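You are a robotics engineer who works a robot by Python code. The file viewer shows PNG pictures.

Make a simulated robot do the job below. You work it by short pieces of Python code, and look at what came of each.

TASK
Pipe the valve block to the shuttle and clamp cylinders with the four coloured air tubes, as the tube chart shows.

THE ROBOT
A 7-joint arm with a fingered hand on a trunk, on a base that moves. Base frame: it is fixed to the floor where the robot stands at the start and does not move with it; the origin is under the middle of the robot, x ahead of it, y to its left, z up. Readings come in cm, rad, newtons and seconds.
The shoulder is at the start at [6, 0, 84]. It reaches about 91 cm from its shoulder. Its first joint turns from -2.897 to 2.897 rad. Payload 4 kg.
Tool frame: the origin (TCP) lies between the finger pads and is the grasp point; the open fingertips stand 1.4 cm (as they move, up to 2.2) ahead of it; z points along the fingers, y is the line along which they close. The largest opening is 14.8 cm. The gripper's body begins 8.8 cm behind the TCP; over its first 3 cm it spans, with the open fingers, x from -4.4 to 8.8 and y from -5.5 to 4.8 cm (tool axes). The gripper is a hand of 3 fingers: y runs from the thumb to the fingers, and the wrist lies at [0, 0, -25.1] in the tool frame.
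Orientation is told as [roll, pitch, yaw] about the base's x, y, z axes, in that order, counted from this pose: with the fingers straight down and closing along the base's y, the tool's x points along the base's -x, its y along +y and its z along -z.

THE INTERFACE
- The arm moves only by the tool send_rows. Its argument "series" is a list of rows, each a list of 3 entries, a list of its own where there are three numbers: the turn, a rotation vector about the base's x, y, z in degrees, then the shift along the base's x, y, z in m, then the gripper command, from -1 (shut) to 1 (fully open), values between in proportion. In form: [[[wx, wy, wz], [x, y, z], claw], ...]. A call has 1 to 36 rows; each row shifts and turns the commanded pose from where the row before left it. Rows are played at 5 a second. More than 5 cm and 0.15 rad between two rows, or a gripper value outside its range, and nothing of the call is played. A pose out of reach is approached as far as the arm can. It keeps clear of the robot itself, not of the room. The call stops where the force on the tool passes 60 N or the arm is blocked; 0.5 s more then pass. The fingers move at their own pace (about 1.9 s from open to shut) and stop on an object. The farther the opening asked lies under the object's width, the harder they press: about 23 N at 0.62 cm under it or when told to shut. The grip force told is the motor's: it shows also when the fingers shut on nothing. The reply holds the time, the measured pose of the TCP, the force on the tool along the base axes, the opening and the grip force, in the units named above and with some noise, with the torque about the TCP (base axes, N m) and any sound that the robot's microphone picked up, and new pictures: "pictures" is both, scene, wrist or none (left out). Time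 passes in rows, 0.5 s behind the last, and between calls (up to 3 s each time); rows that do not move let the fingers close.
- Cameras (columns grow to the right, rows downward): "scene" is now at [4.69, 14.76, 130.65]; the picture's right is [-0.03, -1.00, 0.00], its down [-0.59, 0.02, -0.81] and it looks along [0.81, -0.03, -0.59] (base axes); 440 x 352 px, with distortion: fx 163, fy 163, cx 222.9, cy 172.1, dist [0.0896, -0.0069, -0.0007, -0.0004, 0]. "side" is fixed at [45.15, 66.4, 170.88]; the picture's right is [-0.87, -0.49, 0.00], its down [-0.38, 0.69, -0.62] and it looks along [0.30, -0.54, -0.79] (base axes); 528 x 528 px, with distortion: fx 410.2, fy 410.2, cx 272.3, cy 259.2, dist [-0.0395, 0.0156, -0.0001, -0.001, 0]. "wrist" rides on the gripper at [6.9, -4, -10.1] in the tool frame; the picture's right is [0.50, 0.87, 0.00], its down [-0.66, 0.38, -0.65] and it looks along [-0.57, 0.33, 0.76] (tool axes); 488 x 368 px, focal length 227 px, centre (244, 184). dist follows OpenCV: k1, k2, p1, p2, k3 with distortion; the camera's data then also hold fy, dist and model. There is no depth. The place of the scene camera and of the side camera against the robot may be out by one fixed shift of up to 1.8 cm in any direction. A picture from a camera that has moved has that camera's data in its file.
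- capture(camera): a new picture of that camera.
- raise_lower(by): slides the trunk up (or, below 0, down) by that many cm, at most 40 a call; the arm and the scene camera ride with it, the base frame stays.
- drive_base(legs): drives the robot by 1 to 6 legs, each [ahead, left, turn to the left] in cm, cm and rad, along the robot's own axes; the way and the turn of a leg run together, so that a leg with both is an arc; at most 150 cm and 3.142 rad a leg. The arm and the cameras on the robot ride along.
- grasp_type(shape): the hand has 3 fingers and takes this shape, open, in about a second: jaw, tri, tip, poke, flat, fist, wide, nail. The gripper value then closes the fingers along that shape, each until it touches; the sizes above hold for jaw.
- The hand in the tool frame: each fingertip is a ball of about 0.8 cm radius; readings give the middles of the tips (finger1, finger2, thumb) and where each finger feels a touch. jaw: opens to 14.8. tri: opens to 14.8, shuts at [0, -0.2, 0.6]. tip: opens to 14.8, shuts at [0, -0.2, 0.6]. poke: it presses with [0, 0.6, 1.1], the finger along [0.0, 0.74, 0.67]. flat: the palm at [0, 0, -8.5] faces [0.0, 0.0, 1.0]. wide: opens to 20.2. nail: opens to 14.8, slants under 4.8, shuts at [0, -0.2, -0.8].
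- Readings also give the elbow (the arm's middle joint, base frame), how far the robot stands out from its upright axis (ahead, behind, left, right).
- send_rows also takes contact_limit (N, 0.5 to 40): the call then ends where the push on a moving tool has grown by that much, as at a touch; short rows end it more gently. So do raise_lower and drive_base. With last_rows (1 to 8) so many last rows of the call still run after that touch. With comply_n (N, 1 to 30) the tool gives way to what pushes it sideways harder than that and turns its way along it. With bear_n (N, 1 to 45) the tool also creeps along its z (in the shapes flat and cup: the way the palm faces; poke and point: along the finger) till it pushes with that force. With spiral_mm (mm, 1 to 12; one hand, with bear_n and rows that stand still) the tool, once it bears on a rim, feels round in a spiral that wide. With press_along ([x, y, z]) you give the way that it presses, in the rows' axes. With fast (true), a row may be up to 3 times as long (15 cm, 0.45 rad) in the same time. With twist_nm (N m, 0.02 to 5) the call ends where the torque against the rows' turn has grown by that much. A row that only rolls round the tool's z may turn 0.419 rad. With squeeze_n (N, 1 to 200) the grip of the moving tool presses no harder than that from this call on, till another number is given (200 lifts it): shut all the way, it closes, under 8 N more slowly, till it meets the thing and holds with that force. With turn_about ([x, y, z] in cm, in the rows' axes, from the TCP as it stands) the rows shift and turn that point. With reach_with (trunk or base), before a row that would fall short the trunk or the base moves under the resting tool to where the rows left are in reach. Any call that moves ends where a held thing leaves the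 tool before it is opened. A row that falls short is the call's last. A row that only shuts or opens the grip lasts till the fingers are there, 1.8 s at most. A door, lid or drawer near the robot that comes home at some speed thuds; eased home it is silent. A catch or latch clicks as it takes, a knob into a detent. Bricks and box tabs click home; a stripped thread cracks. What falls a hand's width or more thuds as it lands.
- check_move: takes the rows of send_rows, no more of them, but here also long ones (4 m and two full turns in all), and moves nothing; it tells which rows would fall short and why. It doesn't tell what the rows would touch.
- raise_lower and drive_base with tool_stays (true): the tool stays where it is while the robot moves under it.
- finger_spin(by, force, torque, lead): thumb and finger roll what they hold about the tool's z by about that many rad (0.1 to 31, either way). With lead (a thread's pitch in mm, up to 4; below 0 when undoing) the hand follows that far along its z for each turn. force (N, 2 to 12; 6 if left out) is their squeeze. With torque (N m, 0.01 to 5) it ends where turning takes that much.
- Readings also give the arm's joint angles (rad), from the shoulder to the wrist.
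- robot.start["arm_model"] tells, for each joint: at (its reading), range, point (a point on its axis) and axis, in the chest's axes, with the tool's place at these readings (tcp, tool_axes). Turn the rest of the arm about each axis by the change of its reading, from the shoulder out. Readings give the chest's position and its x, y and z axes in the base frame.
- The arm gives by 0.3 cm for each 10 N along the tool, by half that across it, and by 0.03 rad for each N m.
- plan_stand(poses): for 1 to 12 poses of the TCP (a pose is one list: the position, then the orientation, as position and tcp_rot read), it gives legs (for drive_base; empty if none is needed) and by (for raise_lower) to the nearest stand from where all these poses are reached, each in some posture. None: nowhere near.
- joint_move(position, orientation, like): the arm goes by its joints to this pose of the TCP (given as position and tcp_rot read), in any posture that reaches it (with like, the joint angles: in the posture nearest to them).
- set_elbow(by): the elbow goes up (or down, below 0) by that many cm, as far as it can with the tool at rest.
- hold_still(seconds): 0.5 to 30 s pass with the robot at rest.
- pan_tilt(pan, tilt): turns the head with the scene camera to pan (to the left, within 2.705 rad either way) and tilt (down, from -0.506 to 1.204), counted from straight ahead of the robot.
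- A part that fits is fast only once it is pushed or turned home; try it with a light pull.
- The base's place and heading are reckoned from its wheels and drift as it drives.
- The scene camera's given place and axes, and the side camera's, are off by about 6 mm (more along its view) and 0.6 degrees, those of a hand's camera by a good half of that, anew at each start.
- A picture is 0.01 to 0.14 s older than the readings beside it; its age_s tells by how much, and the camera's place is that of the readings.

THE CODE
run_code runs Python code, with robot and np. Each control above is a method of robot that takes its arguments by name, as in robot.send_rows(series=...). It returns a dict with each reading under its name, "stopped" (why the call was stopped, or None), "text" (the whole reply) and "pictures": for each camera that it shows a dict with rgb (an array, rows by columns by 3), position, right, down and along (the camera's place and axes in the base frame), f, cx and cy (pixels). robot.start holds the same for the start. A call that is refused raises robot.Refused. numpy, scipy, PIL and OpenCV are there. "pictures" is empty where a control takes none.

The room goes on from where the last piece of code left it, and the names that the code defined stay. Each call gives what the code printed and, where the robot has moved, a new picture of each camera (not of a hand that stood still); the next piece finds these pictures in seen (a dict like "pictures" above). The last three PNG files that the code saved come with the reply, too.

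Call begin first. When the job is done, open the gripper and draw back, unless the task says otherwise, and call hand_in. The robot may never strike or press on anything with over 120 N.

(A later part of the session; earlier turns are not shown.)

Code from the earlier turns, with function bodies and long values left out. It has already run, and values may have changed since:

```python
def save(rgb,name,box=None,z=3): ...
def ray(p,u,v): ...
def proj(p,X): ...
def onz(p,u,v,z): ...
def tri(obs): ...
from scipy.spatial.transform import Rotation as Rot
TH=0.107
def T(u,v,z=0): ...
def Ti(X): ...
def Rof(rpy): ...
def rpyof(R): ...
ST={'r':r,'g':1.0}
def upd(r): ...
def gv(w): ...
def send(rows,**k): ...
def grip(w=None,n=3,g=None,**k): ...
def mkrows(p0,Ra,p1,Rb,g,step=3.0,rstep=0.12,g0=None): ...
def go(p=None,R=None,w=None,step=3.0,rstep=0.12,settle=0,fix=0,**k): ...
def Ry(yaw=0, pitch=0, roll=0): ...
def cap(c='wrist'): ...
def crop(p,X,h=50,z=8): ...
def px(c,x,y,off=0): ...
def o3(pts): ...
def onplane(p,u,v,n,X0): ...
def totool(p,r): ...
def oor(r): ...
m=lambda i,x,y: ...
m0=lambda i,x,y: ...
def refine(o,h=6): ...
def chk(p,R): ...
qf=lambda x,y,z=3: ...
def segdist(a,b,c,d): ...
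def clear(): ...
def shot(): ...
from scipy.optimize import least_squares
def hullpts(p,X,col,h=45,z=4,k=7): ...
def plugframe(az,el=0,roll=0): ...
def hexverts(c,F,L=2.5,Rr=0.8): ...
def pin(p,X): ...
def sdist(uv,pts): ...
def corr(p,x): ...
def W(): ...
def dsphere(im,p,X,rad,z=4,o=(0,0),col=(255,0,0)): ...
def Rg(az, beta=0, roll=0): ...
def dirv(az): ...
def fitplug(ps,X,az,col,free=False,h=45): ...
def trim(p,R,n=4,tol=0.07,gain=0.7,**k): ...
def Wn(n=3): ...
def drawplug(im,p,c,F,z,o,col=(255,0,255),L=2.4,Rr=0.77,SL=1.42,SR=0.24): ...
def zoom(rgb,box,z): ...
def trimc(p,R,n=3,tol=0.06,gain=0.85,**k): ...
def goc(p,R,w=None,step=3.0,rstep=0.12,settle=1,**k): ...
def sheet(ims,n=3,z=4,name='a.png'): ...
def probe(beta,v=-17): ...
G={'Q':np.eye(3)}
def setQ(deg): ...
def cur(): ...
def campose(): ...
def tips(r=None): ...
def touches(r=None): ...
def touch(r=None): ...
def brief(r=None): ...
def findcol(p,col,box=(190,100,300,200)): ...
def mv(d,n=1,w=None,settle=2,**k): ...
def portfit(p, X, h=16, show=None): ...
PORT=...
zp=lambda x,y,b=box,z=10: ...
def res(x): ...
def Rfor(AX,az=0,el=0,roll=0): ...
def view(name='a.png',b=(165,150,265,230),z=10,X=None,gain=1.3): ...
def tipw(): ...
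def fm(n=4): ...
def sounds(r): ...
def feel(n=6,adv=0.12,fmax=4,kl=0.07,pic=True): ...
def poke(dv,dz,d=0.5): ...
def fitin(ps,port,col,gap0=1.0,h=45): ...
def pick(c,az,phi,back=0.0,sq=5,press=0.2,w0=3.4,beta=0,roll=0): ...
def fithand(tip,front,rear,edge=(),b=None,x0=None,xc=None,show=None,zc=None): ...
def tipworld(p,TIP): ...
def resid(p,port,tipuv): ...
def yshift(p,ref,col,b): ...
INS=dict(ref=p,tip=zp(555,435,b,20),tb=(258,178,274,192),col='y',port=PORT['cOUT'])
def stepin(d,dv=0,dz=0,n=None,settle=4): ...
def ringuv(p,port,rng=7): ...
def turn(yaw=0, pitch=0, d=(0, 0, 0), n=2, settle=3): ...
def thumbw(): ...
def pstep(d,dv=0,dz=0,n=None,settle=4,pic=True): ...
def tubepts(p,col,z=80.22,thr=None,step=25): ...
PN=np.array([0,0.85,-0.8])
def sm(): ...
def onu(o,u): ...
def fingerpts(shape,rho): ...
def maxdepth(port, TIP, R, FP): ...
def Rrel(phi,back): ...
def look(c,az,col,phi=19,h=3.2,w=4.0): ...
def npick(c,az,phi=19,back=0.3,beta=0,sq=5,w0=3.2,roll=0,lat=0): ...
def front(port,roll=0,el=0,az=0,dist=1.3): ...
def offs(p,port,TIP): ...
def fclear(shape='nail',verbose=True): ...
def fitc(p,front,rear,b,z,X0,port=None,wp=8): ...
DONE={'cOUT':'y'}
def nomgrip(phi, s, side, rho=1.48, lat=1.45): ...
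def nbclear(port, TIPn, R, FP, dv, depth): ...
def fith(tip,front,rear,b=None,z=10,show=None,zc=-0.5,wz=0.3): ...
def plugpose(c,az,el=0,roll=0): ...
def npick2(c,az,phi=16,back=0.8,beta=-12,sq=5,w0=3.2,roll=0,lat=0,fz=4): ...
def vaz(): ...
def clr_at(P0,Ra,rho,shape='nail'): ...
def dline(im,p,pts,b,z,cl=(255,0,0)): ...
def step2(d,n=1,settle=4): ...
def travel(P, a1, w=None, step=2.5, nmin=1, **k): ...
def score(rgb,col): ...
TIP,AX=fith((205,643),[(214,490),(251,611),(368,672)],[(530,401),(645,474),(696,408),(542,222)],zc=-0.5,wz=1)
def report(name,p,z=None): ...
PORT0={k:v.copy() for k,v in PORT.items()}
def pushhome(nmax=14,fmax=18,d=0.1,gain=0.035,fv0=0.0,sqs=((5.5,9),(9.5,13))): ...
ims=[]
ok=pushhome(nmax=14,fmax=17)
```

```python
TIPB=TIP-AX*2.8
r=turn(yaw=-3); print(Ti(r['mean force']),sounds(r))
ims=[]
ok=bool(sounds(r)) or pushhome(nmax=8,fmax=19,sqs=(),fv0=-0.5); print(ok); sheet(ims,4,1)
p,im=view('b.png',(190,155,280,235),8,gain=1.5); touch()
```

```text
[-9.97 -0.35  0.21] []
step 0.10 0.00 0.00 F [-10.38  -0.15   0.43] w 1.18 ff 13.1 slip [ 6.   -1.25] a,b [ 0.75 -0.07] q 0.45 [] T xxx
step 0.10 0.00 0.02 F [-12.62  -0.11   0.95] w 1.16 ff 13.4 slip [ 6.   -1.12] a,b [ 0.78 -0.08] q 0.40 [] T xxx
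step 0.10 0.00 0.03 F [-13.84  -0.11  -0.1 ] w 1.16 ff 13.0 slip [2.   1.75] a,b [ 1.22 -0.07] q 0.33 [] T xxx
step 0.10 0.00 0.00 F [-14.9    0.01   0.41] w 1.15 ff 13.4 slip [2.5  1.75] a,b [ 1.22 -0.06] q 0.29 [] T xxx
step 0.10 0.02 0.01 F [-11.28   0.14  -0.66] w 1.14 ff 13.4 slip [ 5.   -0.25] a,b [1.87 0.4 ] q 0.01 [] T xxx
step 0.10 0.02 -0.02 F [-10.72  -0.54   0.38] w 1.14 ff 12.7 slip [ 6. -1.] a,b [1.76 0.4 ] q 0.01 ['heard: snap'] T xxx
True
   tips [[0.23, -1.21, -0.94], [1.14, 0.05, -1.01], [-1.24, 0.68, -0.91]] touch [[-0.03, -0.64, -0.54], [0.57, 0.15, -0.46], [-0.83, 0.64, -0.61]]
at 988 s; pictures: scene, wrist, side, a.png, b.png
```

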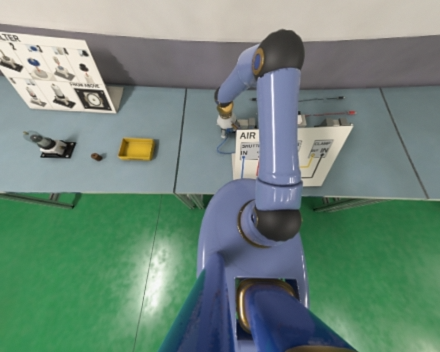

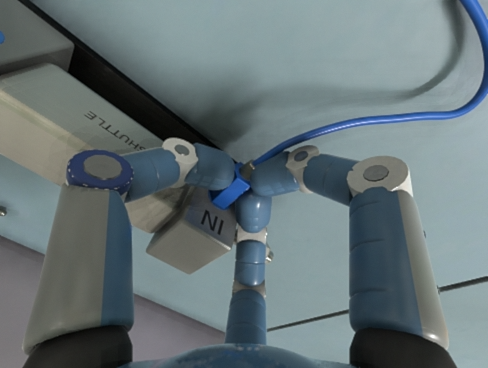

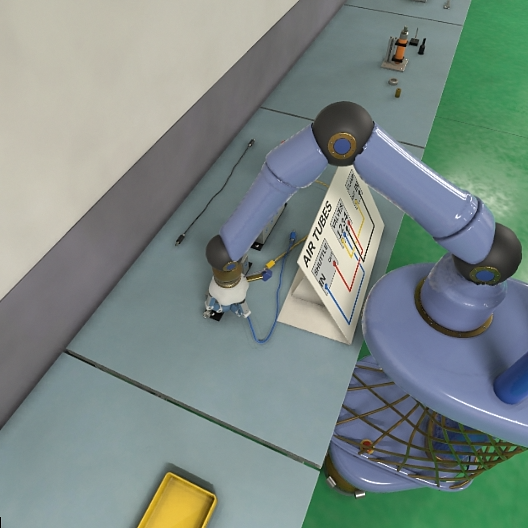

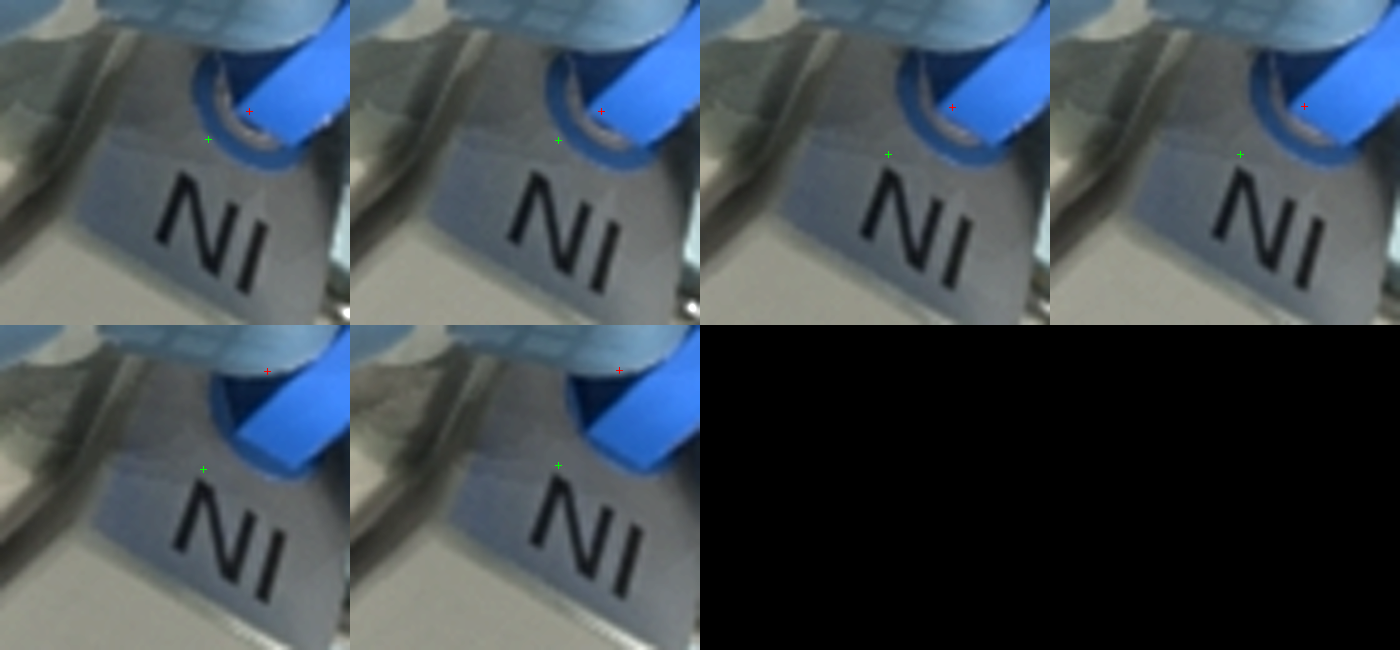

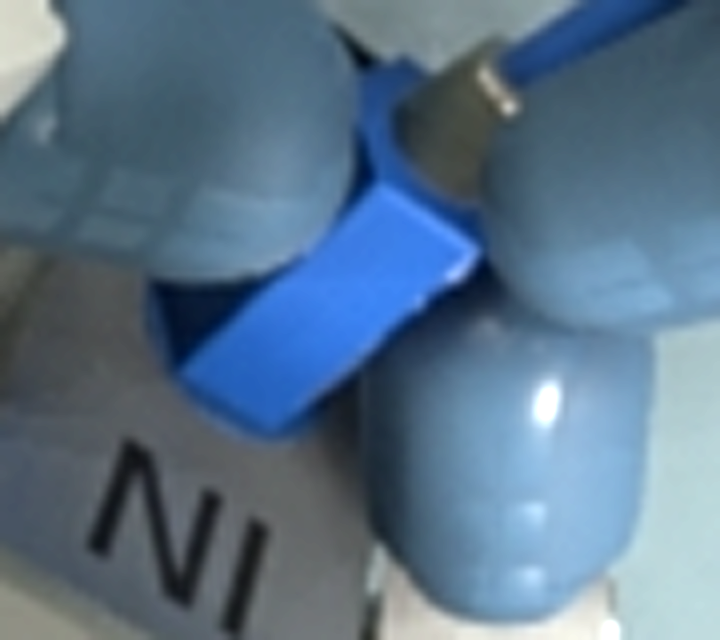

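```python
def pulltest(fmax=5.5,n=10):
    for i in range(n):
        r=mv(T(-0.15,0,0),1,settle=3); F=Ti(r['mean force']); print('  pull',F,sounds(r))
        if F[0]>fmax: break
    return F
pulltest(); ims=[sm()]
r=mv(T(0.15,0,0),1); r=grip(1.9,n=3); brief()
r=mv(T(-0.5,0.15,0),3,w=2.6); r=grip(3.0,n=2); brief(); touch(); ims.append(sm())
r=mv(T(-0.6,0.2,0.3),3,contact_limit=3); brief()
r=mv(T(-0.8,0,3.5),8,contact_limit=3); brief(); ims.append(sm())
r=mv(T(-0.5,0,4),4,contact_limit=4); brief(); sheet(ims,3,3); DONE['sIN']='b'
s=cap('side'); save(s['rgb'],'b.png',(170,180,370,380),4)
```

```text
pull [-7.56 -0.27  0.53] []
  pull [-4.18  1.4  -0.97] []
  pull [-1.74  1.93  0.18] []
  pull [1.64 0.88 0.76] []
  pull [4.9  0.36 0.52] []
  pull [8.73 0.82 0.38] []
uvz [82.09 14.78 83.63] F [0.04 1.17 0.44] w 1.97 ff 0.0 clr 12.7 []
uvz [81.55 14.53 83.67] F [0.07 0.41 0.21] w 2.95 ff 0.1 clr 12.4 []
   tips [[-0.01, -2.25, -0.79], [2.0, 1.16, -0.78], [-1.97, 1.08, -0.8]] touch [None, None, None]
uvz [80.99 14.88 84.02] F [-0.14  0.12  0.34] w 2.97 ff 0.0 clr 12.3 []
uvz [80.05 14.86 87.45] F [ 0.22 -0.3   0.24] w 2.97 ff 0.0 clr 12.4 []
uvz [79.71 15.03 91.5 ] F [-0.07 -0.1   0.34] w 2.97 ff 0.1 clr 12.3 []
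at 1004 s; pictures: scene, wrist, side, a.png, b.png
```

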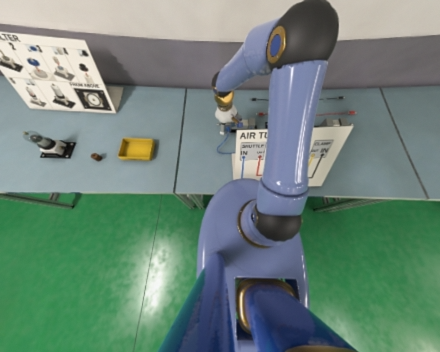

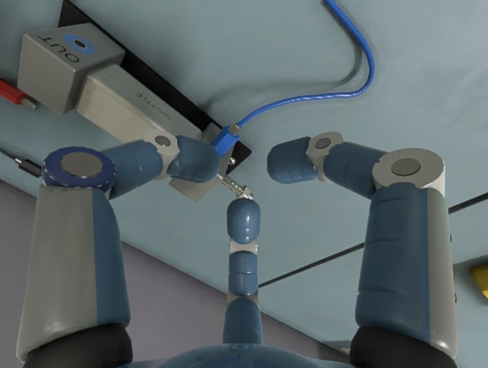

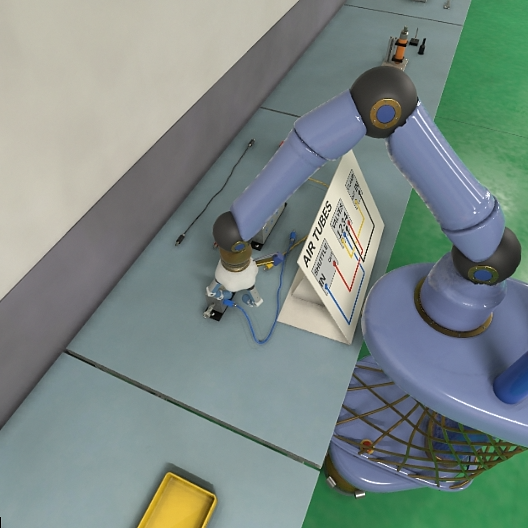

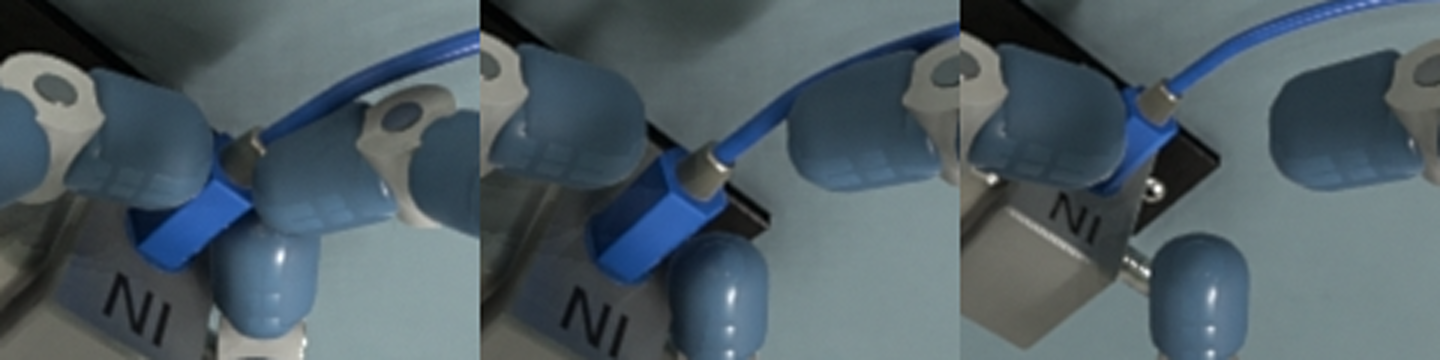

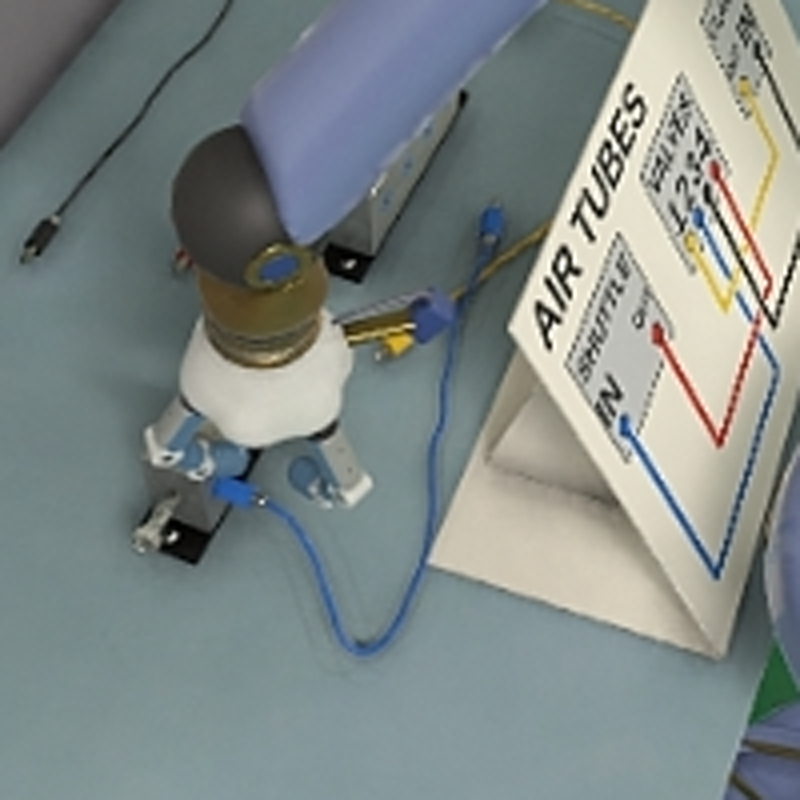

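```python
r=mv([0,0,2.5],2); setQ(0); print(vaz())
r=travel(T(79,5,94),20)
r=travel(T(77.5,-12,92),-48,w=3.6)
r=goc(T(76.6,-12.6,85.5),Rg(-48),step=1.0,settle=3,contact_limit=4); brief(); print(clear())
p=Wn(2); save(p['rgb'],'a.png',None,2)
c,az=fitplug([p],findcol(p,'b',(220,110,290,180)),-65,'b')
```

```text
99.8116473109656
uvz [78.86  4.96 94.06] F [ 0.13 -0.2  -0.19] w 2.97 ff 0.0 clr 11.7 []
   [np.float64(31.3), np.float64(17.6), np.float64(11.7)] [0.106, 0.567, 0.154, 1.906, -0.134, 0.679, -0.22] chest z 115.56
uvz [ 77.55 -12.1   92.22] F [ 0.31 -0.29 -0.49] w 3.47 ff 0.1 clr 9.6 []
   [np.float64(30.7), np.float64(14.8), np.float64(9.6)] [0.251, 0.637, -0.147, 1.848, 0.148, 0.667, 0.358] chest z 115.56
uvz [ 76.73 -12.44  85.31] F [0.03 0.15 0.04] w 3.47 ff 0.0 clr 8.7 []
[np.float64(28.3), np.float64(9.7), np.float64(8.7)]
plug [ 77.39 -15.21  80.75] az -75.6 el 0.0 roll 8.1 rms 0.40
at 1015 s; pictures: scene, wrist, side, a.png
```

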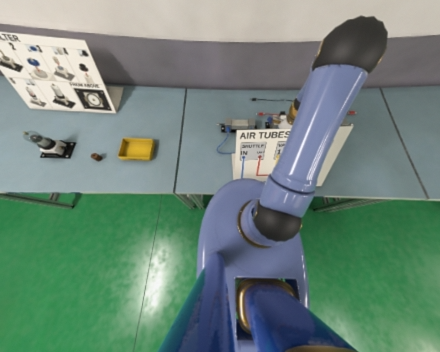

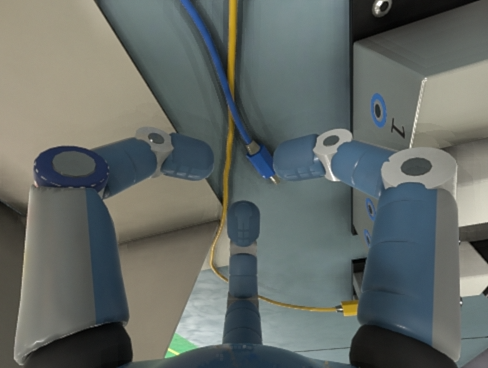

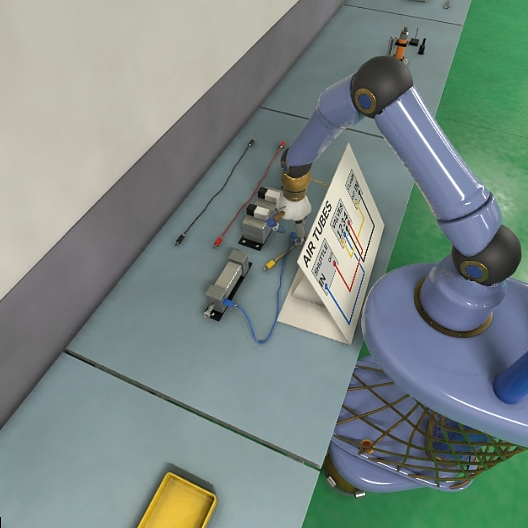

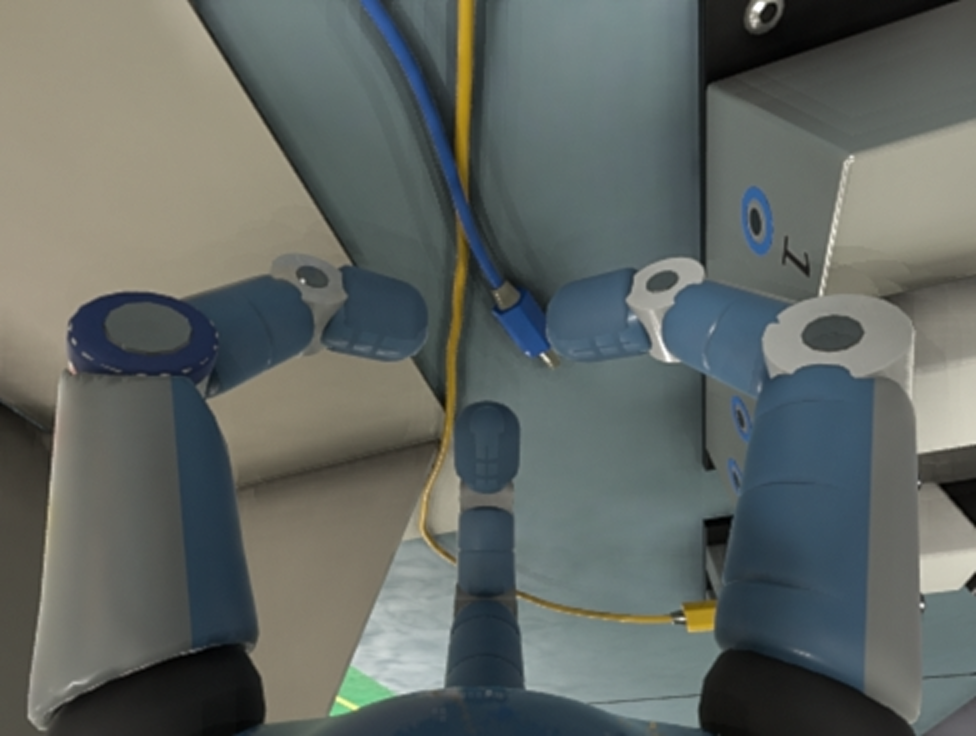

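```python
INS['col']='b'
ims=npick(c,az,phi=-19,back=0.1)
r=mv([0,0,1.5],3,settle=2); brief(); touch(); ims.append(sm())
TIP,AX=nomgrip(19,2.55,1,rho=1.6)
r=goc(*plugpose(T(77.0,-21.5,82.3),-72),step=0.7,contact_limit=3,settle=2); brief(); ims.append(sm()); print(clear())
sheet(ims,3,2)
s=cap('side'); save(s['rgb'],'b.png',(170,160,370,380),4)
```

```text
uvz [ 77.49 -14.28  80.23] F [ 0.31 -0.02  0.16] w 3.14 ff 0.1 clr 8.0 []
plug [ 77.35 -15.26  80.75] az -75.8 el 0.0 roll 5.5 rms 1.26
   err [-0.13 -0.    0.  ]
uvz [ 77.47 -14.2   79.95] F [0.48 0.75 0.7 ] w 3.16 ff 0.1 clr 7.9 ['stopped in row 5: the force on the tool changed by as much as was aske']
   tips [[1.91, 1.24, -0.73], [-2.08, 1.26, -0.79], [0.05, -2.43, -0.74]] touch [None, None, None]
uvz [ 77.41 -14.34  80.18] F [-0.04  0.13  0.48] w 1.59 ff 5.1 clr 7.9 []
   tips [[1.24, 0.56, -1.02], [-1.49, 0.75, -0.74], [0.04, -1.55, -0.93]] touch [[0.8, 0.74, -0.57], [-1.03, 0.72, -0.6], [-0.28, -0.9, -0.77]]
uvz [ 77.43 -14.22  81.61] F [-0.34 -0.09 -0.18] w 1.47 ff 5.4 clr 8.5 []
   tips [[1.25, 0.54, -0.91], [-1.43, 0.87, -0.8], [0.0, -1.4, -0.88]] touch [[0.75, 0.67, -0.55], [-0.89, 0.69, -0.6], [-0.31, -0.94, -0.83]]
uvz [ 77.34 -20.24  81.65] F [-0.2  -0.33 -0.14] w 1.46 ff 5.5 clr 8.1 []
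[np.float64(25.0), np.float64(8.1), np.float64(8.9)]
at 1030 s; pictures: scene, wrist, side, a.png, b.png
```

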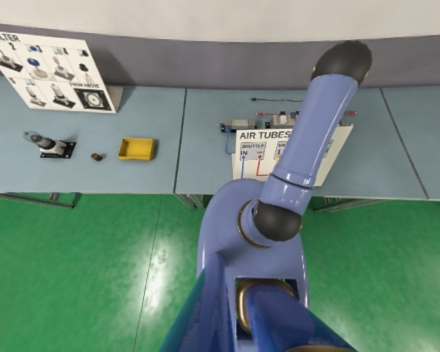

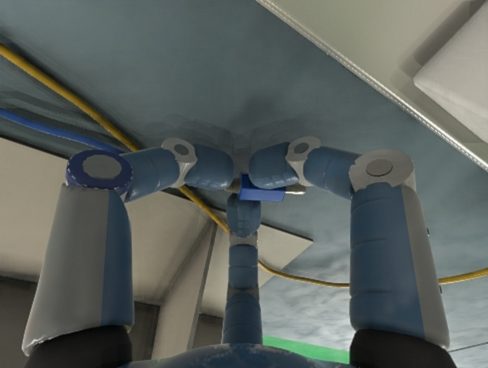

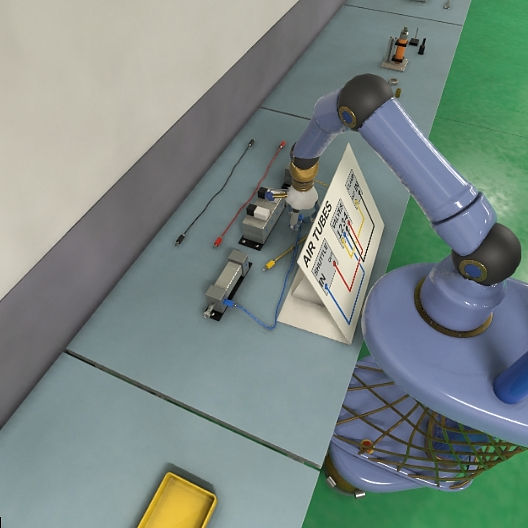

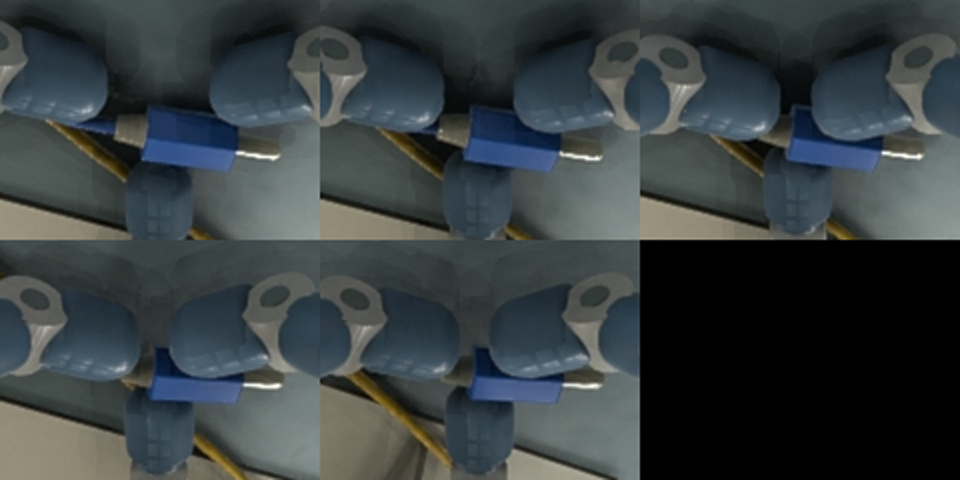

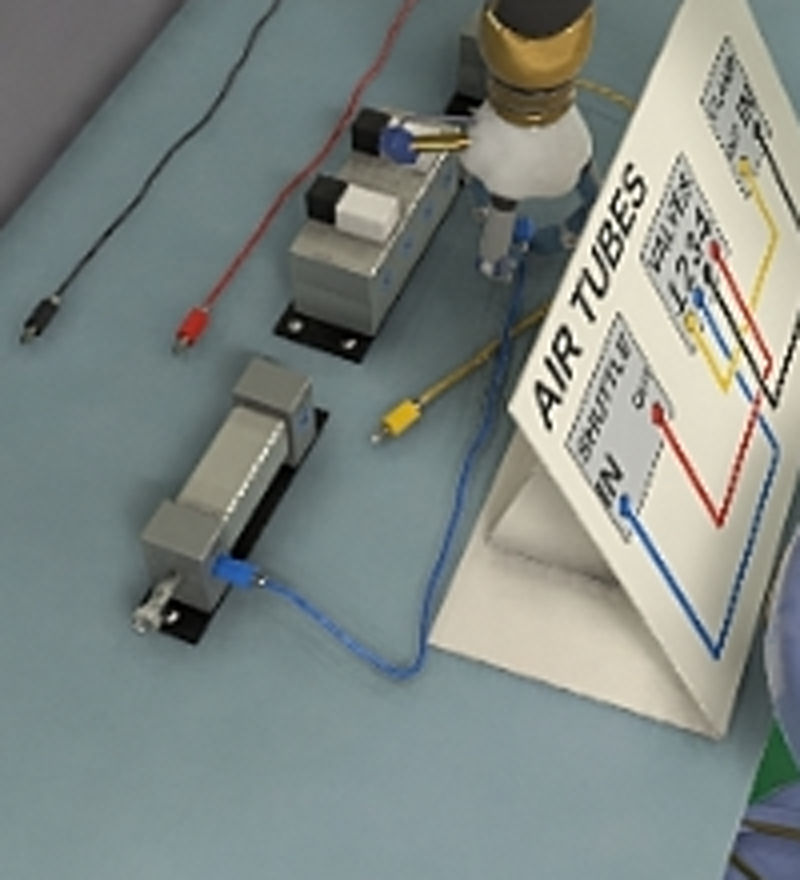

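```python
r=goc(*plugpose(T(76.9,-21.5,81.6),-60),step=0.5,contact_limit=2.5,settle=2); brief()
r=mv([0,0,-0.9],9,contact_limit=1.5); brief(); touch()
r=grip(3.2,n=5); brief()
r=mv([0,0,4],4,settle=2,contact_limit=3); brief()
r=goc(T(76.6,-20.4,84.5),Rg(-52),step=1.0,settle=3,contact_limit=4); brief(); print(clear())
p=Wn(2); save(p['rgb'],'a.png',None,2)
c,az=fitplug([p],findcol(p,'b',(220,110,290,190)),-65,'b')
```

```text
uvz [ 76.64 -20.19  81.18] F [ 0.13 -0.31 -0.19] w 1.46 ff 4.7 clr 7.4 []
uvz [ 76.73 -20.42  80.33] F [-0.15 -0.08  0.81] w 1.45 ff 5.5 clr 7.1 []
   tips [[1.15, 0.55, -0.99], [-1.43, 0.87, -0.8], [0.02, -1.52, -0.9]] touch [[0.66, 0.75, -0.64], [-0.8, 0.71, -0.59], [-0.36, -0.92, -0.74]]
uvz [ 76.74 -20.42  80.32] F [0.13 0.2  0.14] w 3.24 ff 0.1 clr 7.1 []
uvz [ 76.69 -20.25  84.19] F [-0.09 -0.25 -0.19] w 3.24 ff 0.0 clr 8.3 []
uvz [ 76.59 -20.41  84.52] F [-0.13  0.6  -0.46] w 3.24 ff 0.0 clr 8.2 []
[np.float64(27.5), np.float64(8.9), np.float64(8.2)]
plug [ 76.71 -21.4   80.75] az -60.8 el 0.0 roll 1.8 rms 2.76
at 1039 s; pictures: scene, wrist, side, a.png
```

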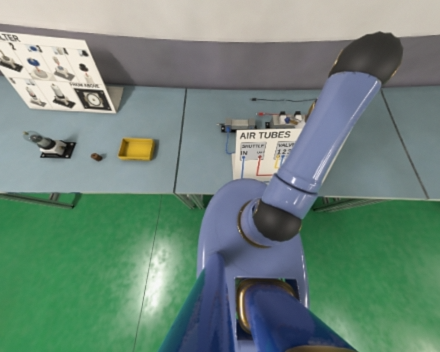

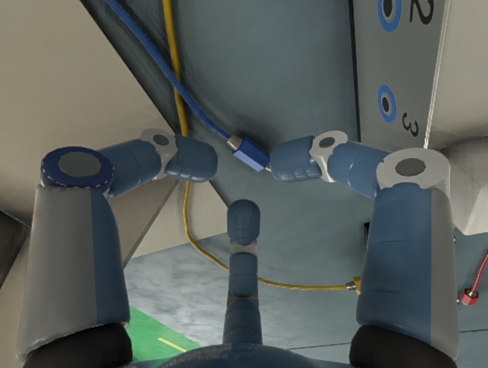

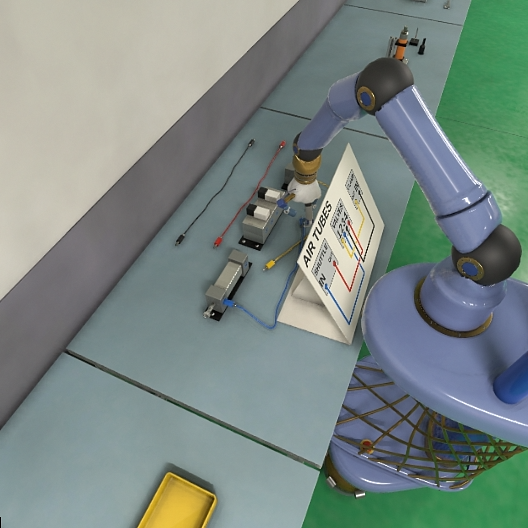

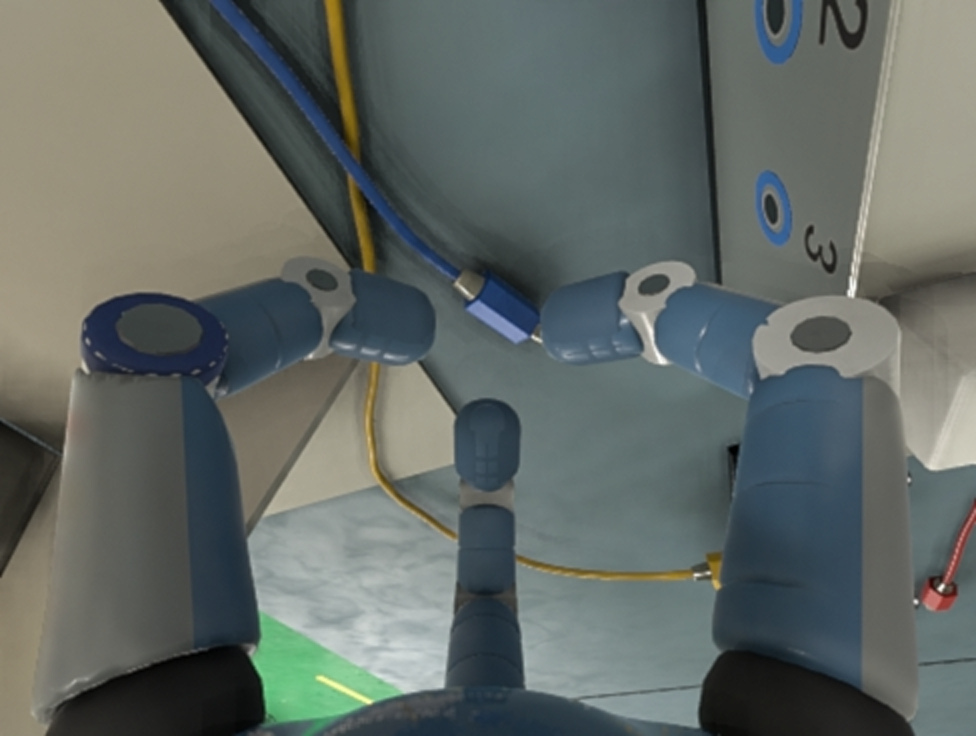

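```python
r=mv([0,0,5],3)
r=upd(robot.drive_base(legs=[[1.5,-19,0]],tool_stays=True,contact_limit=10)); print(r['stopped'],Ti(r['chest position'])); brief(); print(clear(),Ti(r['elbow']),r['joint angles'])
r=upd(robot.set_elbow(by=6)); print(clear(),Ti(r['elbow']),r['joint angles'])
r=goc(T(76.3,-20.3,83.0),Rg(-46),step=1.0,settle=3,contact_limit=4); brief(); print(clear())
box=(215,125,295,195); p,im=view('a.png',box,10,gain=1.5)
for n in ('v2','v3'): report(n,p)
```

```text
None [ 30.31 -14.58 115.61]
uvz [ 76.77 -20.07  89.57] F [ 0.4  -0.04 -0.2 ] w 3.24 ff 0.1 clr 8.4 []
[np.float64(30.4), np.float64(12.1), np.float64(8.4)] [ 58.36 -14.97 141.24] [-0.005, 0.607, -0.171, 2.046, 0.197, 0.503, 0.6]
[np.float64(30.4), np.float64(12.1), np.float64(8.4)] [ 58.36 -14.97 141.24] [-0.005, 0.607, -0.169, 2.046, 0.197, 0.503, 0.6]
uvz [ 76.36 -20.1   82.9 ] F [ 0.43  0.2  -0.12] w 3.24 ff 0.0 clr 8.0 []
[np.float64(27.8), np.float64(8.1), np.float64(8.0)]
v2 old [ 84.15 -15.1   84.3 ] new [ 83.99 -15.07  84.3 ] q 1.00
v3 old [ 84.15 -18.92  84.3 ] new [ 83.96 -18.64  84.3 ] q 0.97
at 1048 s; pictures: scene, wrist, side, a.png
```

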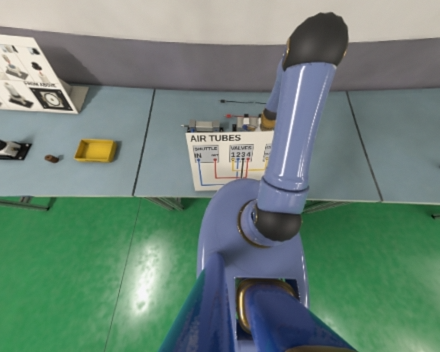

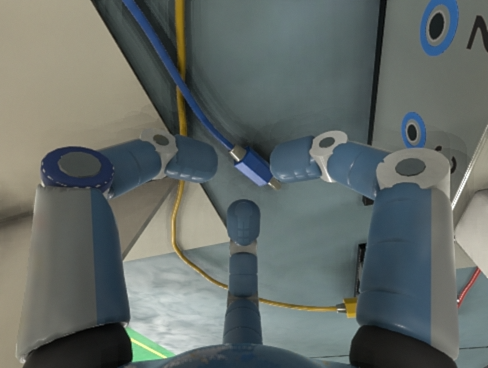

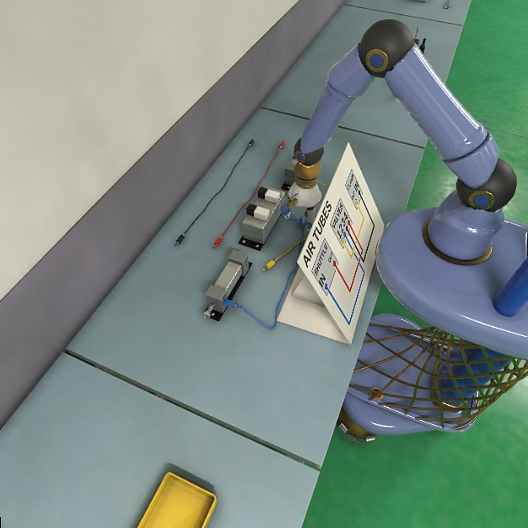

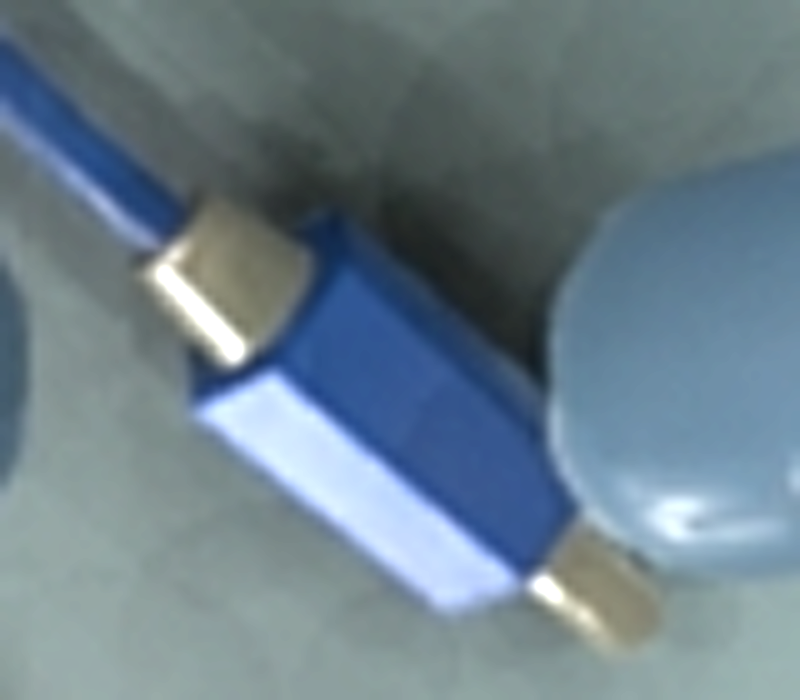

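```python
def fitt(p,tip,front,rear,X0,az,b=None,z=10,z0=80.72):
    b=b or box
    def res(x):
        F=plugframe(TH+x[3],x[4],x[5]); c_=x[:3]; V=pin(p,hexverts(c_,F,2.38,.77)); e=[]
        if tip is not None: e=list(pin(p,c_+F[:,0]*2.39)[0]-zp(*tip,b,z))
        for pts,VV in((front,V[6:]),(rear,V[:6])):
            for q_ in pts:
                d=VV-zp(*q_,b,z); e+=list(d[np.argmin((d**2).sum(1))])
        return np.r_[e,(x[2]-z0)*5,x[4]*5]
    s_=min([least_squares(res,np.r_[X0,np.radians(az),0,r0]) for r0 in(-.4,0,.4)],key=lambda s:s.cost); x=s_.x
    print('plug',Ti(x[:3]),'az,el,roll',np.degrees(x[3:]),'rms %.2f'%np.sqrt(np.mean(s_.fun**2))); return x[:3],np.degrees(x[3])
c,az=fitt(p,(618,605),[(448,617),(525,583)],[(190,412),(275,368),(350,255),(333,207)],c,-62)
def npick3(c,az,phi=18,back=0.3,beta=-9,sq=5,w0=3.2,roll=0,lat=0,fz=3.0,Pref=None):
    # as npick2, but without a refit: the hand goes down from where the plug was just measured
    sgn=1 if abs(G['Q'][0,0]-1)<1e-6 else -1
    pp=c-back*dirv(az)+lat*dirv(az+90); pp[2]=80.85
    R=Rg(az,beta,roll)@Rot.from_euler('z',np.radians(-sgn*phi)).as_matrix(); tgt=pp-R@PN
    up=0.3+3.3*max(0,-np.sin(np.radians(beta)))
    r=goc(tgt+[0,0,up+1.0],R,w=w0,step=0.6,rstep=0.06,settle=2,contact_limit=4); print(clear())
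    if r['stopped'] or oor(r): return None
    trimc(tgt+[0,0,up+1.0],R,n=2)
    r=goc(tgt+[0,0,up],R,step=0.3,contact_limit=3,settle=3); brief(); print(clear())
    return tgt,R
def ndown(fz=3.0,n=12):
    for i in range(n):
        r=mv([0,0,-0.15],1,settle=3); F=Ti(r['mean force']); t=touches(r); print('   z %.2f'%r['position'][2],F,''.join('-' if x is None else 'x' for x in t))
        if F[2]>fz or sum(x is not None for x in t)==3: break
def nclose(sq=5):
    ims=[sm()]
    r=grip(2.3,n=4,squeeze_n=sq); ims.append(sm())
    r=grip(0.6,n=5); brief(); touch(); ims.append(sm())
    r=mv([0,0,0.8],2); ims.append(sm()); r=mv([0,0,1.6],3,settle=3); brief(); touch(); ims.append(sm())
    return ims
tgt,R=npick3(c,az,phi=18,back=0.3,beta=-9,roll=-1.5)
box=(210,140,310,220); p,im=view('a.png',box,10,gain=1.5)
im2=im.copy(); drawplug(im2,p,c+campose()[0]-tgt-[0,0,(campose()[0]-tgt)[2]],plugframe(TH+np.radians(az),0,np.radians(20)),10,box[:2],SL=1.45); save(im2,'a.png',None,1)
```

```text
plug [ 76.76 -21.18  80.78] az,el,roll [-61.84  -0.98  21.15] rms 0.41
[np.float64(27.0), np.float64(6.4), np.float64(6.6)]
uvz [ 76.05 -20.41  80.84] F [-0.    0.17  0.12] w 3.24 ff 0.1 clr 6.0 []
[np.float64(26.6), np.float64(6.0), np.float64(6.6)]
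at 1052 s; pictures: scene, wrist, side, a.png
```

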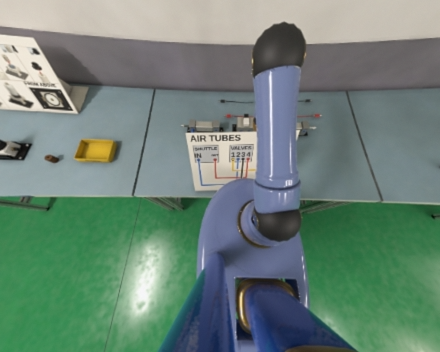

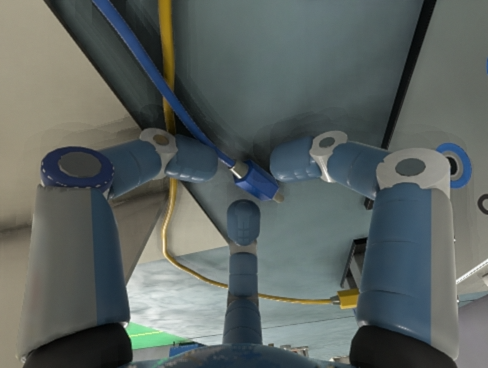

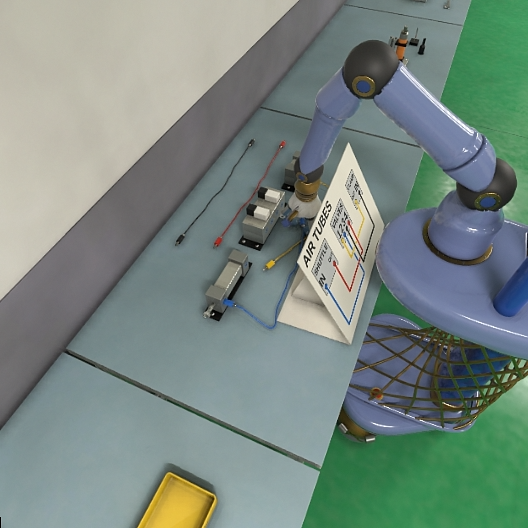

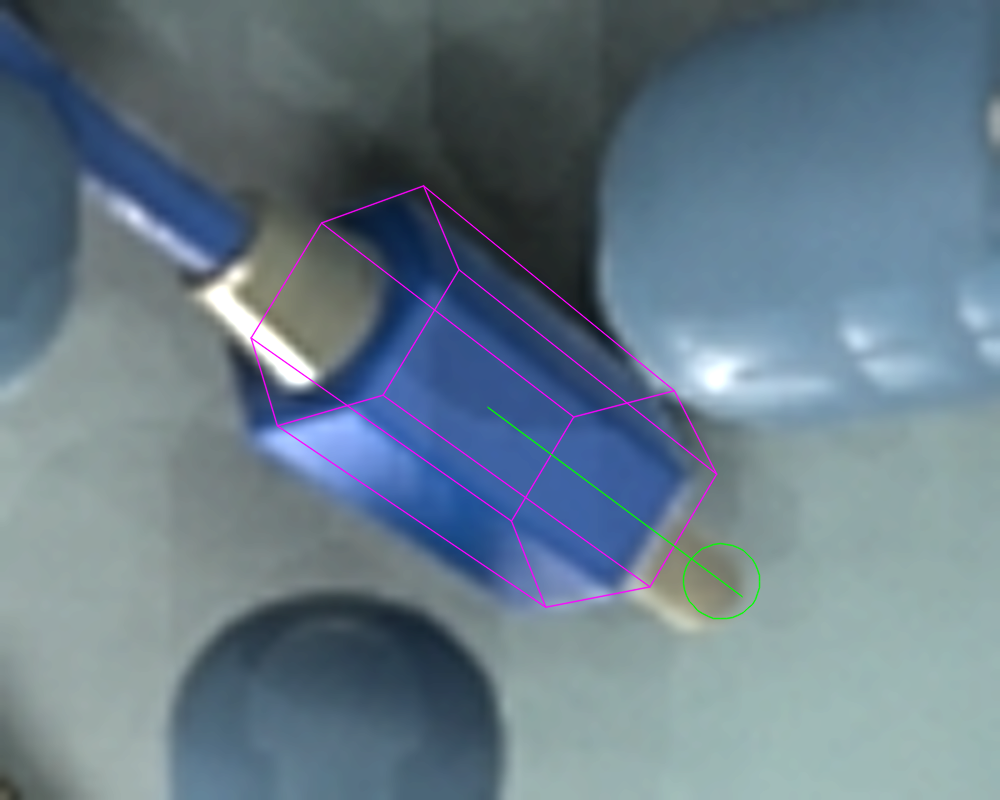

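```python
mv(-0.12*dirv(az),1)
ndown(3.0); ims=nclose(); sheet(ims,3,3)
p,im=view('b.png',box,10,gain=1.5); print(clear())
```

```text
z 80.64 [0.09 0.11 0.  ] ---
   z 80.53 [-0.4   0.    0.36] ---
   z 80.53 [-0.26 -0.73  1.49] ---
   z 80.42 [-0.46 -0.05  2.81] ---
   z 80.23 [-0.54 -0.25  4.5 ] --x
uvz [ 76.06 -20.29  80.21] F [0.23 0.18 2.55] w 1.44 ff 4.6 clr 5.9 []
   tips [[1.42, 0.77, -0.85], [-1.42, 0.66, -0.77], [0.06, -1.3, -0.99]] touch [[0.85, 0.57, -0.44], [-0.65, 0.71, -0.28], None]
uvz [ 76.04 -20.36  82.39] F [ 0.23  0.06 -0.44] w 1.39 ff 5.1 clr 6.6 []
   tips [[1.39, 0.72, -0.96], [-1.27, 0.47, -0.86], [0.06, -1.3, -0.99]] touch [[0.91, 0.6, -0.47], [-0.69, 0.71, -0.17], None]
[np.float64(27.3), np.float64(6.6), np.float64(6.6)]
at 1069 s; pictures: scene, wrist, side, a.png, b.png
```

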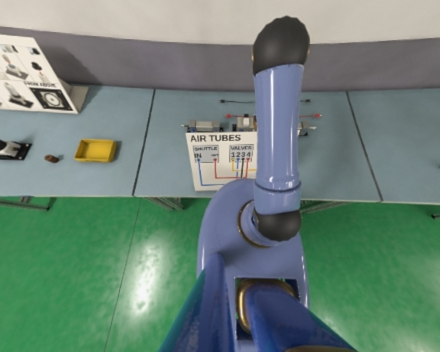

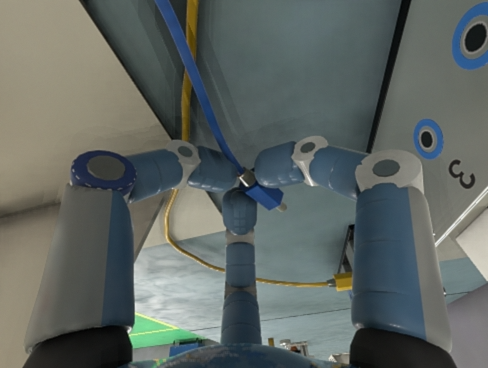

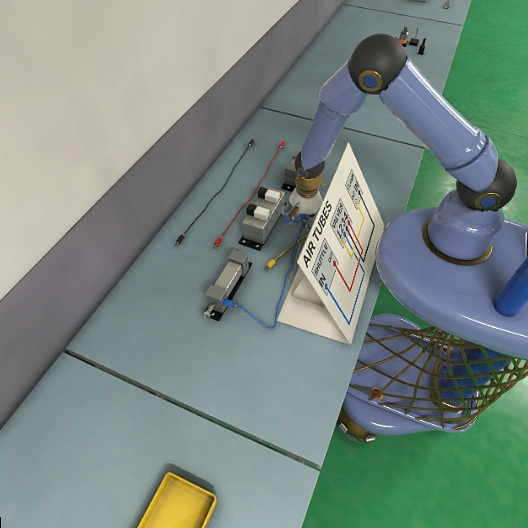

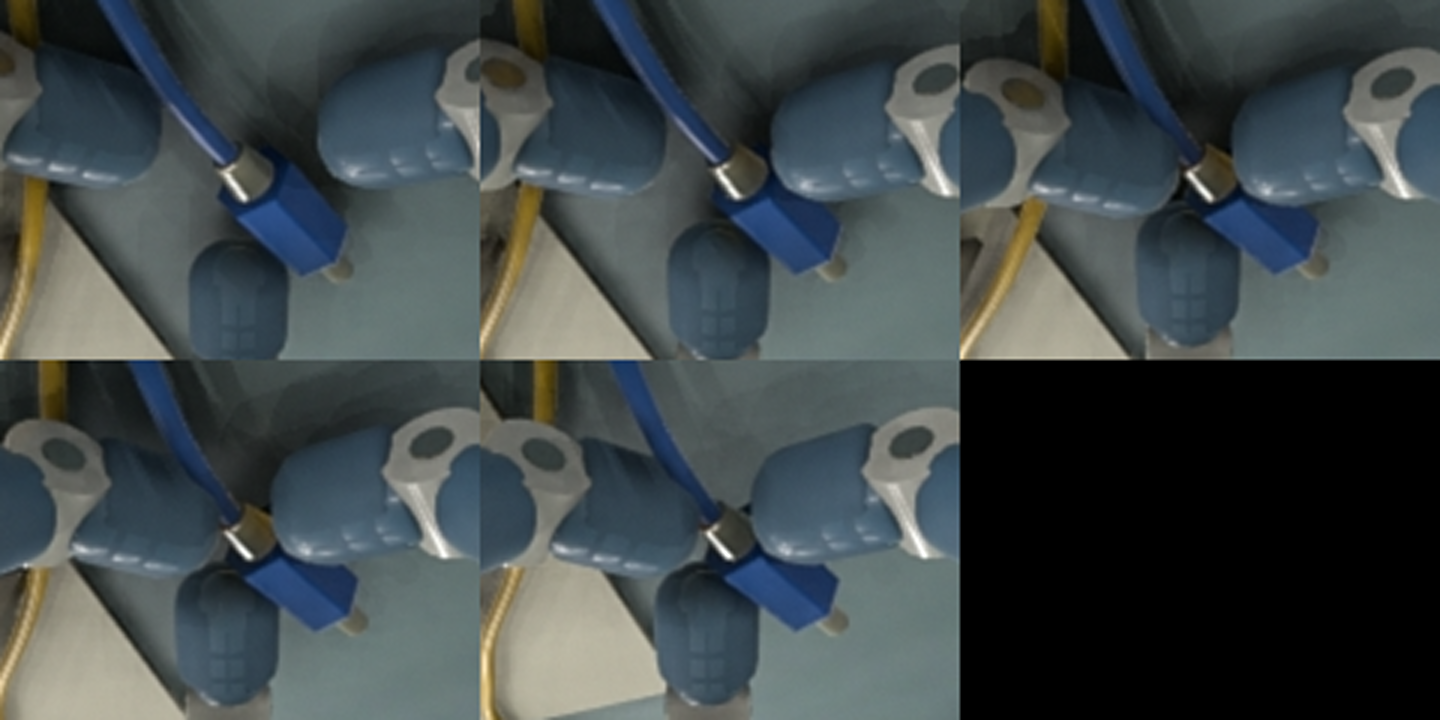

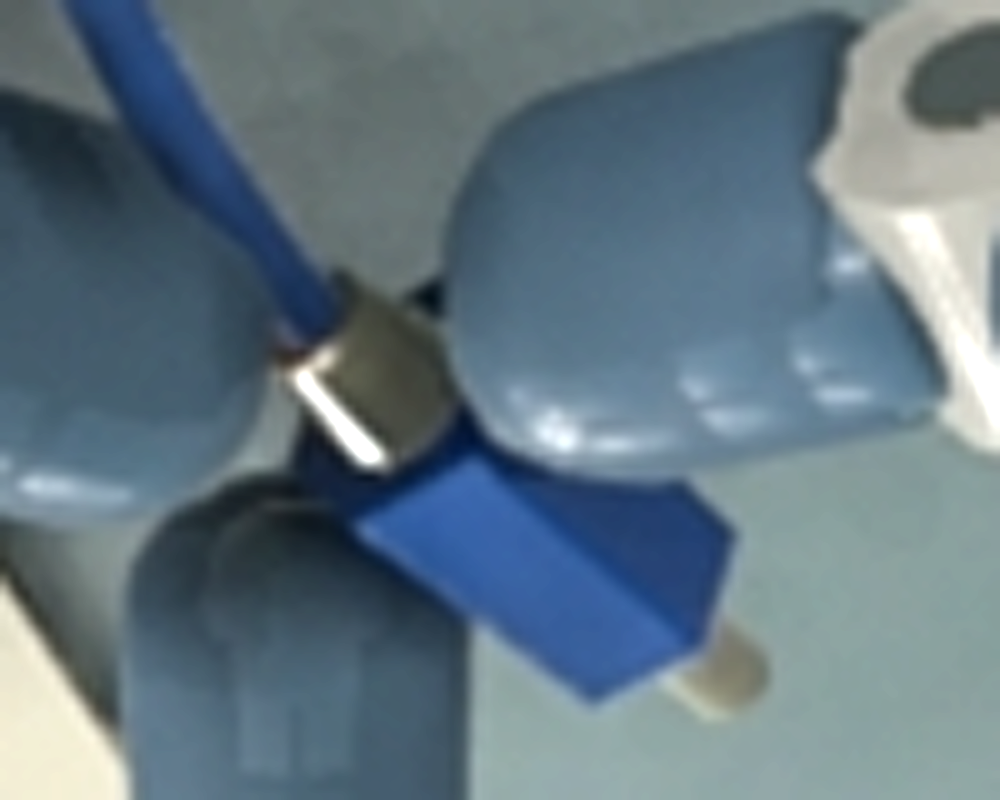

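```python
TIP,AX=fith((728,675),[(738,537),(700,645),(595,703)],[(474,452),(357,527),(288,463)],zc=-0.3,wz=1)
for n in ('v1','v2','v3','v4'): PORT[n]=PORT0[n]+T(-0.1,0.1,-0.03)
FP=fingerpts('nail',[1.56,1.4,1.3])
for az_ in (0,-5,-10,-15):
    print(az_,[(ro,round(float(maxdepth(PORT0['v2'],TIP,Rfor(AX,az_,0,ro),FP)),2)) for ro in (0,-10,-15,-20,-25,-30,-35)])
for ro in (-10,-20,-30):
  for az_ in (0,-12):
    R=Rfor(AX,az_,0,ro); P=PORT['v2']-R@TIP; print(ro,az_,Ti(P),'wrist',Ti(P-25.1*R[:,2]),'cam',Ti(P+R@G['CT']['position']))
```

```text
c [-0.36  1.44 -0.13] yaw(+right) 21.7 pitch(+down) 8.9 roll -0.4 +- [0.08 0.06 0.1  0.47 0.57 0.9 ] rms 0.27 tip [-1.33  3.86  0.28] s [4.07 3.31 5.44] lat [1.5  1.35 0.75]
0 [(0, -0.14), (-10, 0.09), (-15, 0.16), (-20, 0.23), (-25, 0.27), (-30, 0.33), (-35, 0.37)]
-5 [(0, 0.19), (-10, 0.3), (-15, 0.35), (-20, 0.39), (-25, 0.41), (-30, 0.44), (-35, 0.47)]
-10 [(0, 0.46), (-10, 0.51), (-15, 0.53), (-20, 0.54), (-25, 0.53), (-30, 0.54), (-35, 0.55)]
-15 [(0, 0.71), (-10, 0.7), (-15, 0.69), (-20, 0.68), (-25, 0.65), (-30, 0.63), (-35, 0.61)]
-10 0 [ 79.98 -15.24  83.94] wrist [ 76.1  -11.66 108.48] cam [72.35 -9.17 91.99]
-10 -12 [ 80.02 -14.39  83.94] wrist [ 76.96 -10.08 108.48] cam [73.81 -6.86 91.99]
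-20 0 [ 79.98 -15.29  83.99] wrist [ 76.1   -7.51 107.53] cam [72.35 -7.92 90.86]
-20 -12 [ 80.01 -14.44  83.99] wrist [ 77.83  -6.02 107.53] cam [74.07 -5.64 90.86]
-30 0 [ 79.98 -15.34  84.04] wrist [ 76.1   -3.59 105.88] cam [72.35 -6.88 89.53]
-30 -12 [ 80.   -14.49  84.04] wrist [ 78.64  -2.18 105.88] cam [74.29 -4.62 89.53]
at 1069 s; pictures: none, as the robot has not moved
```

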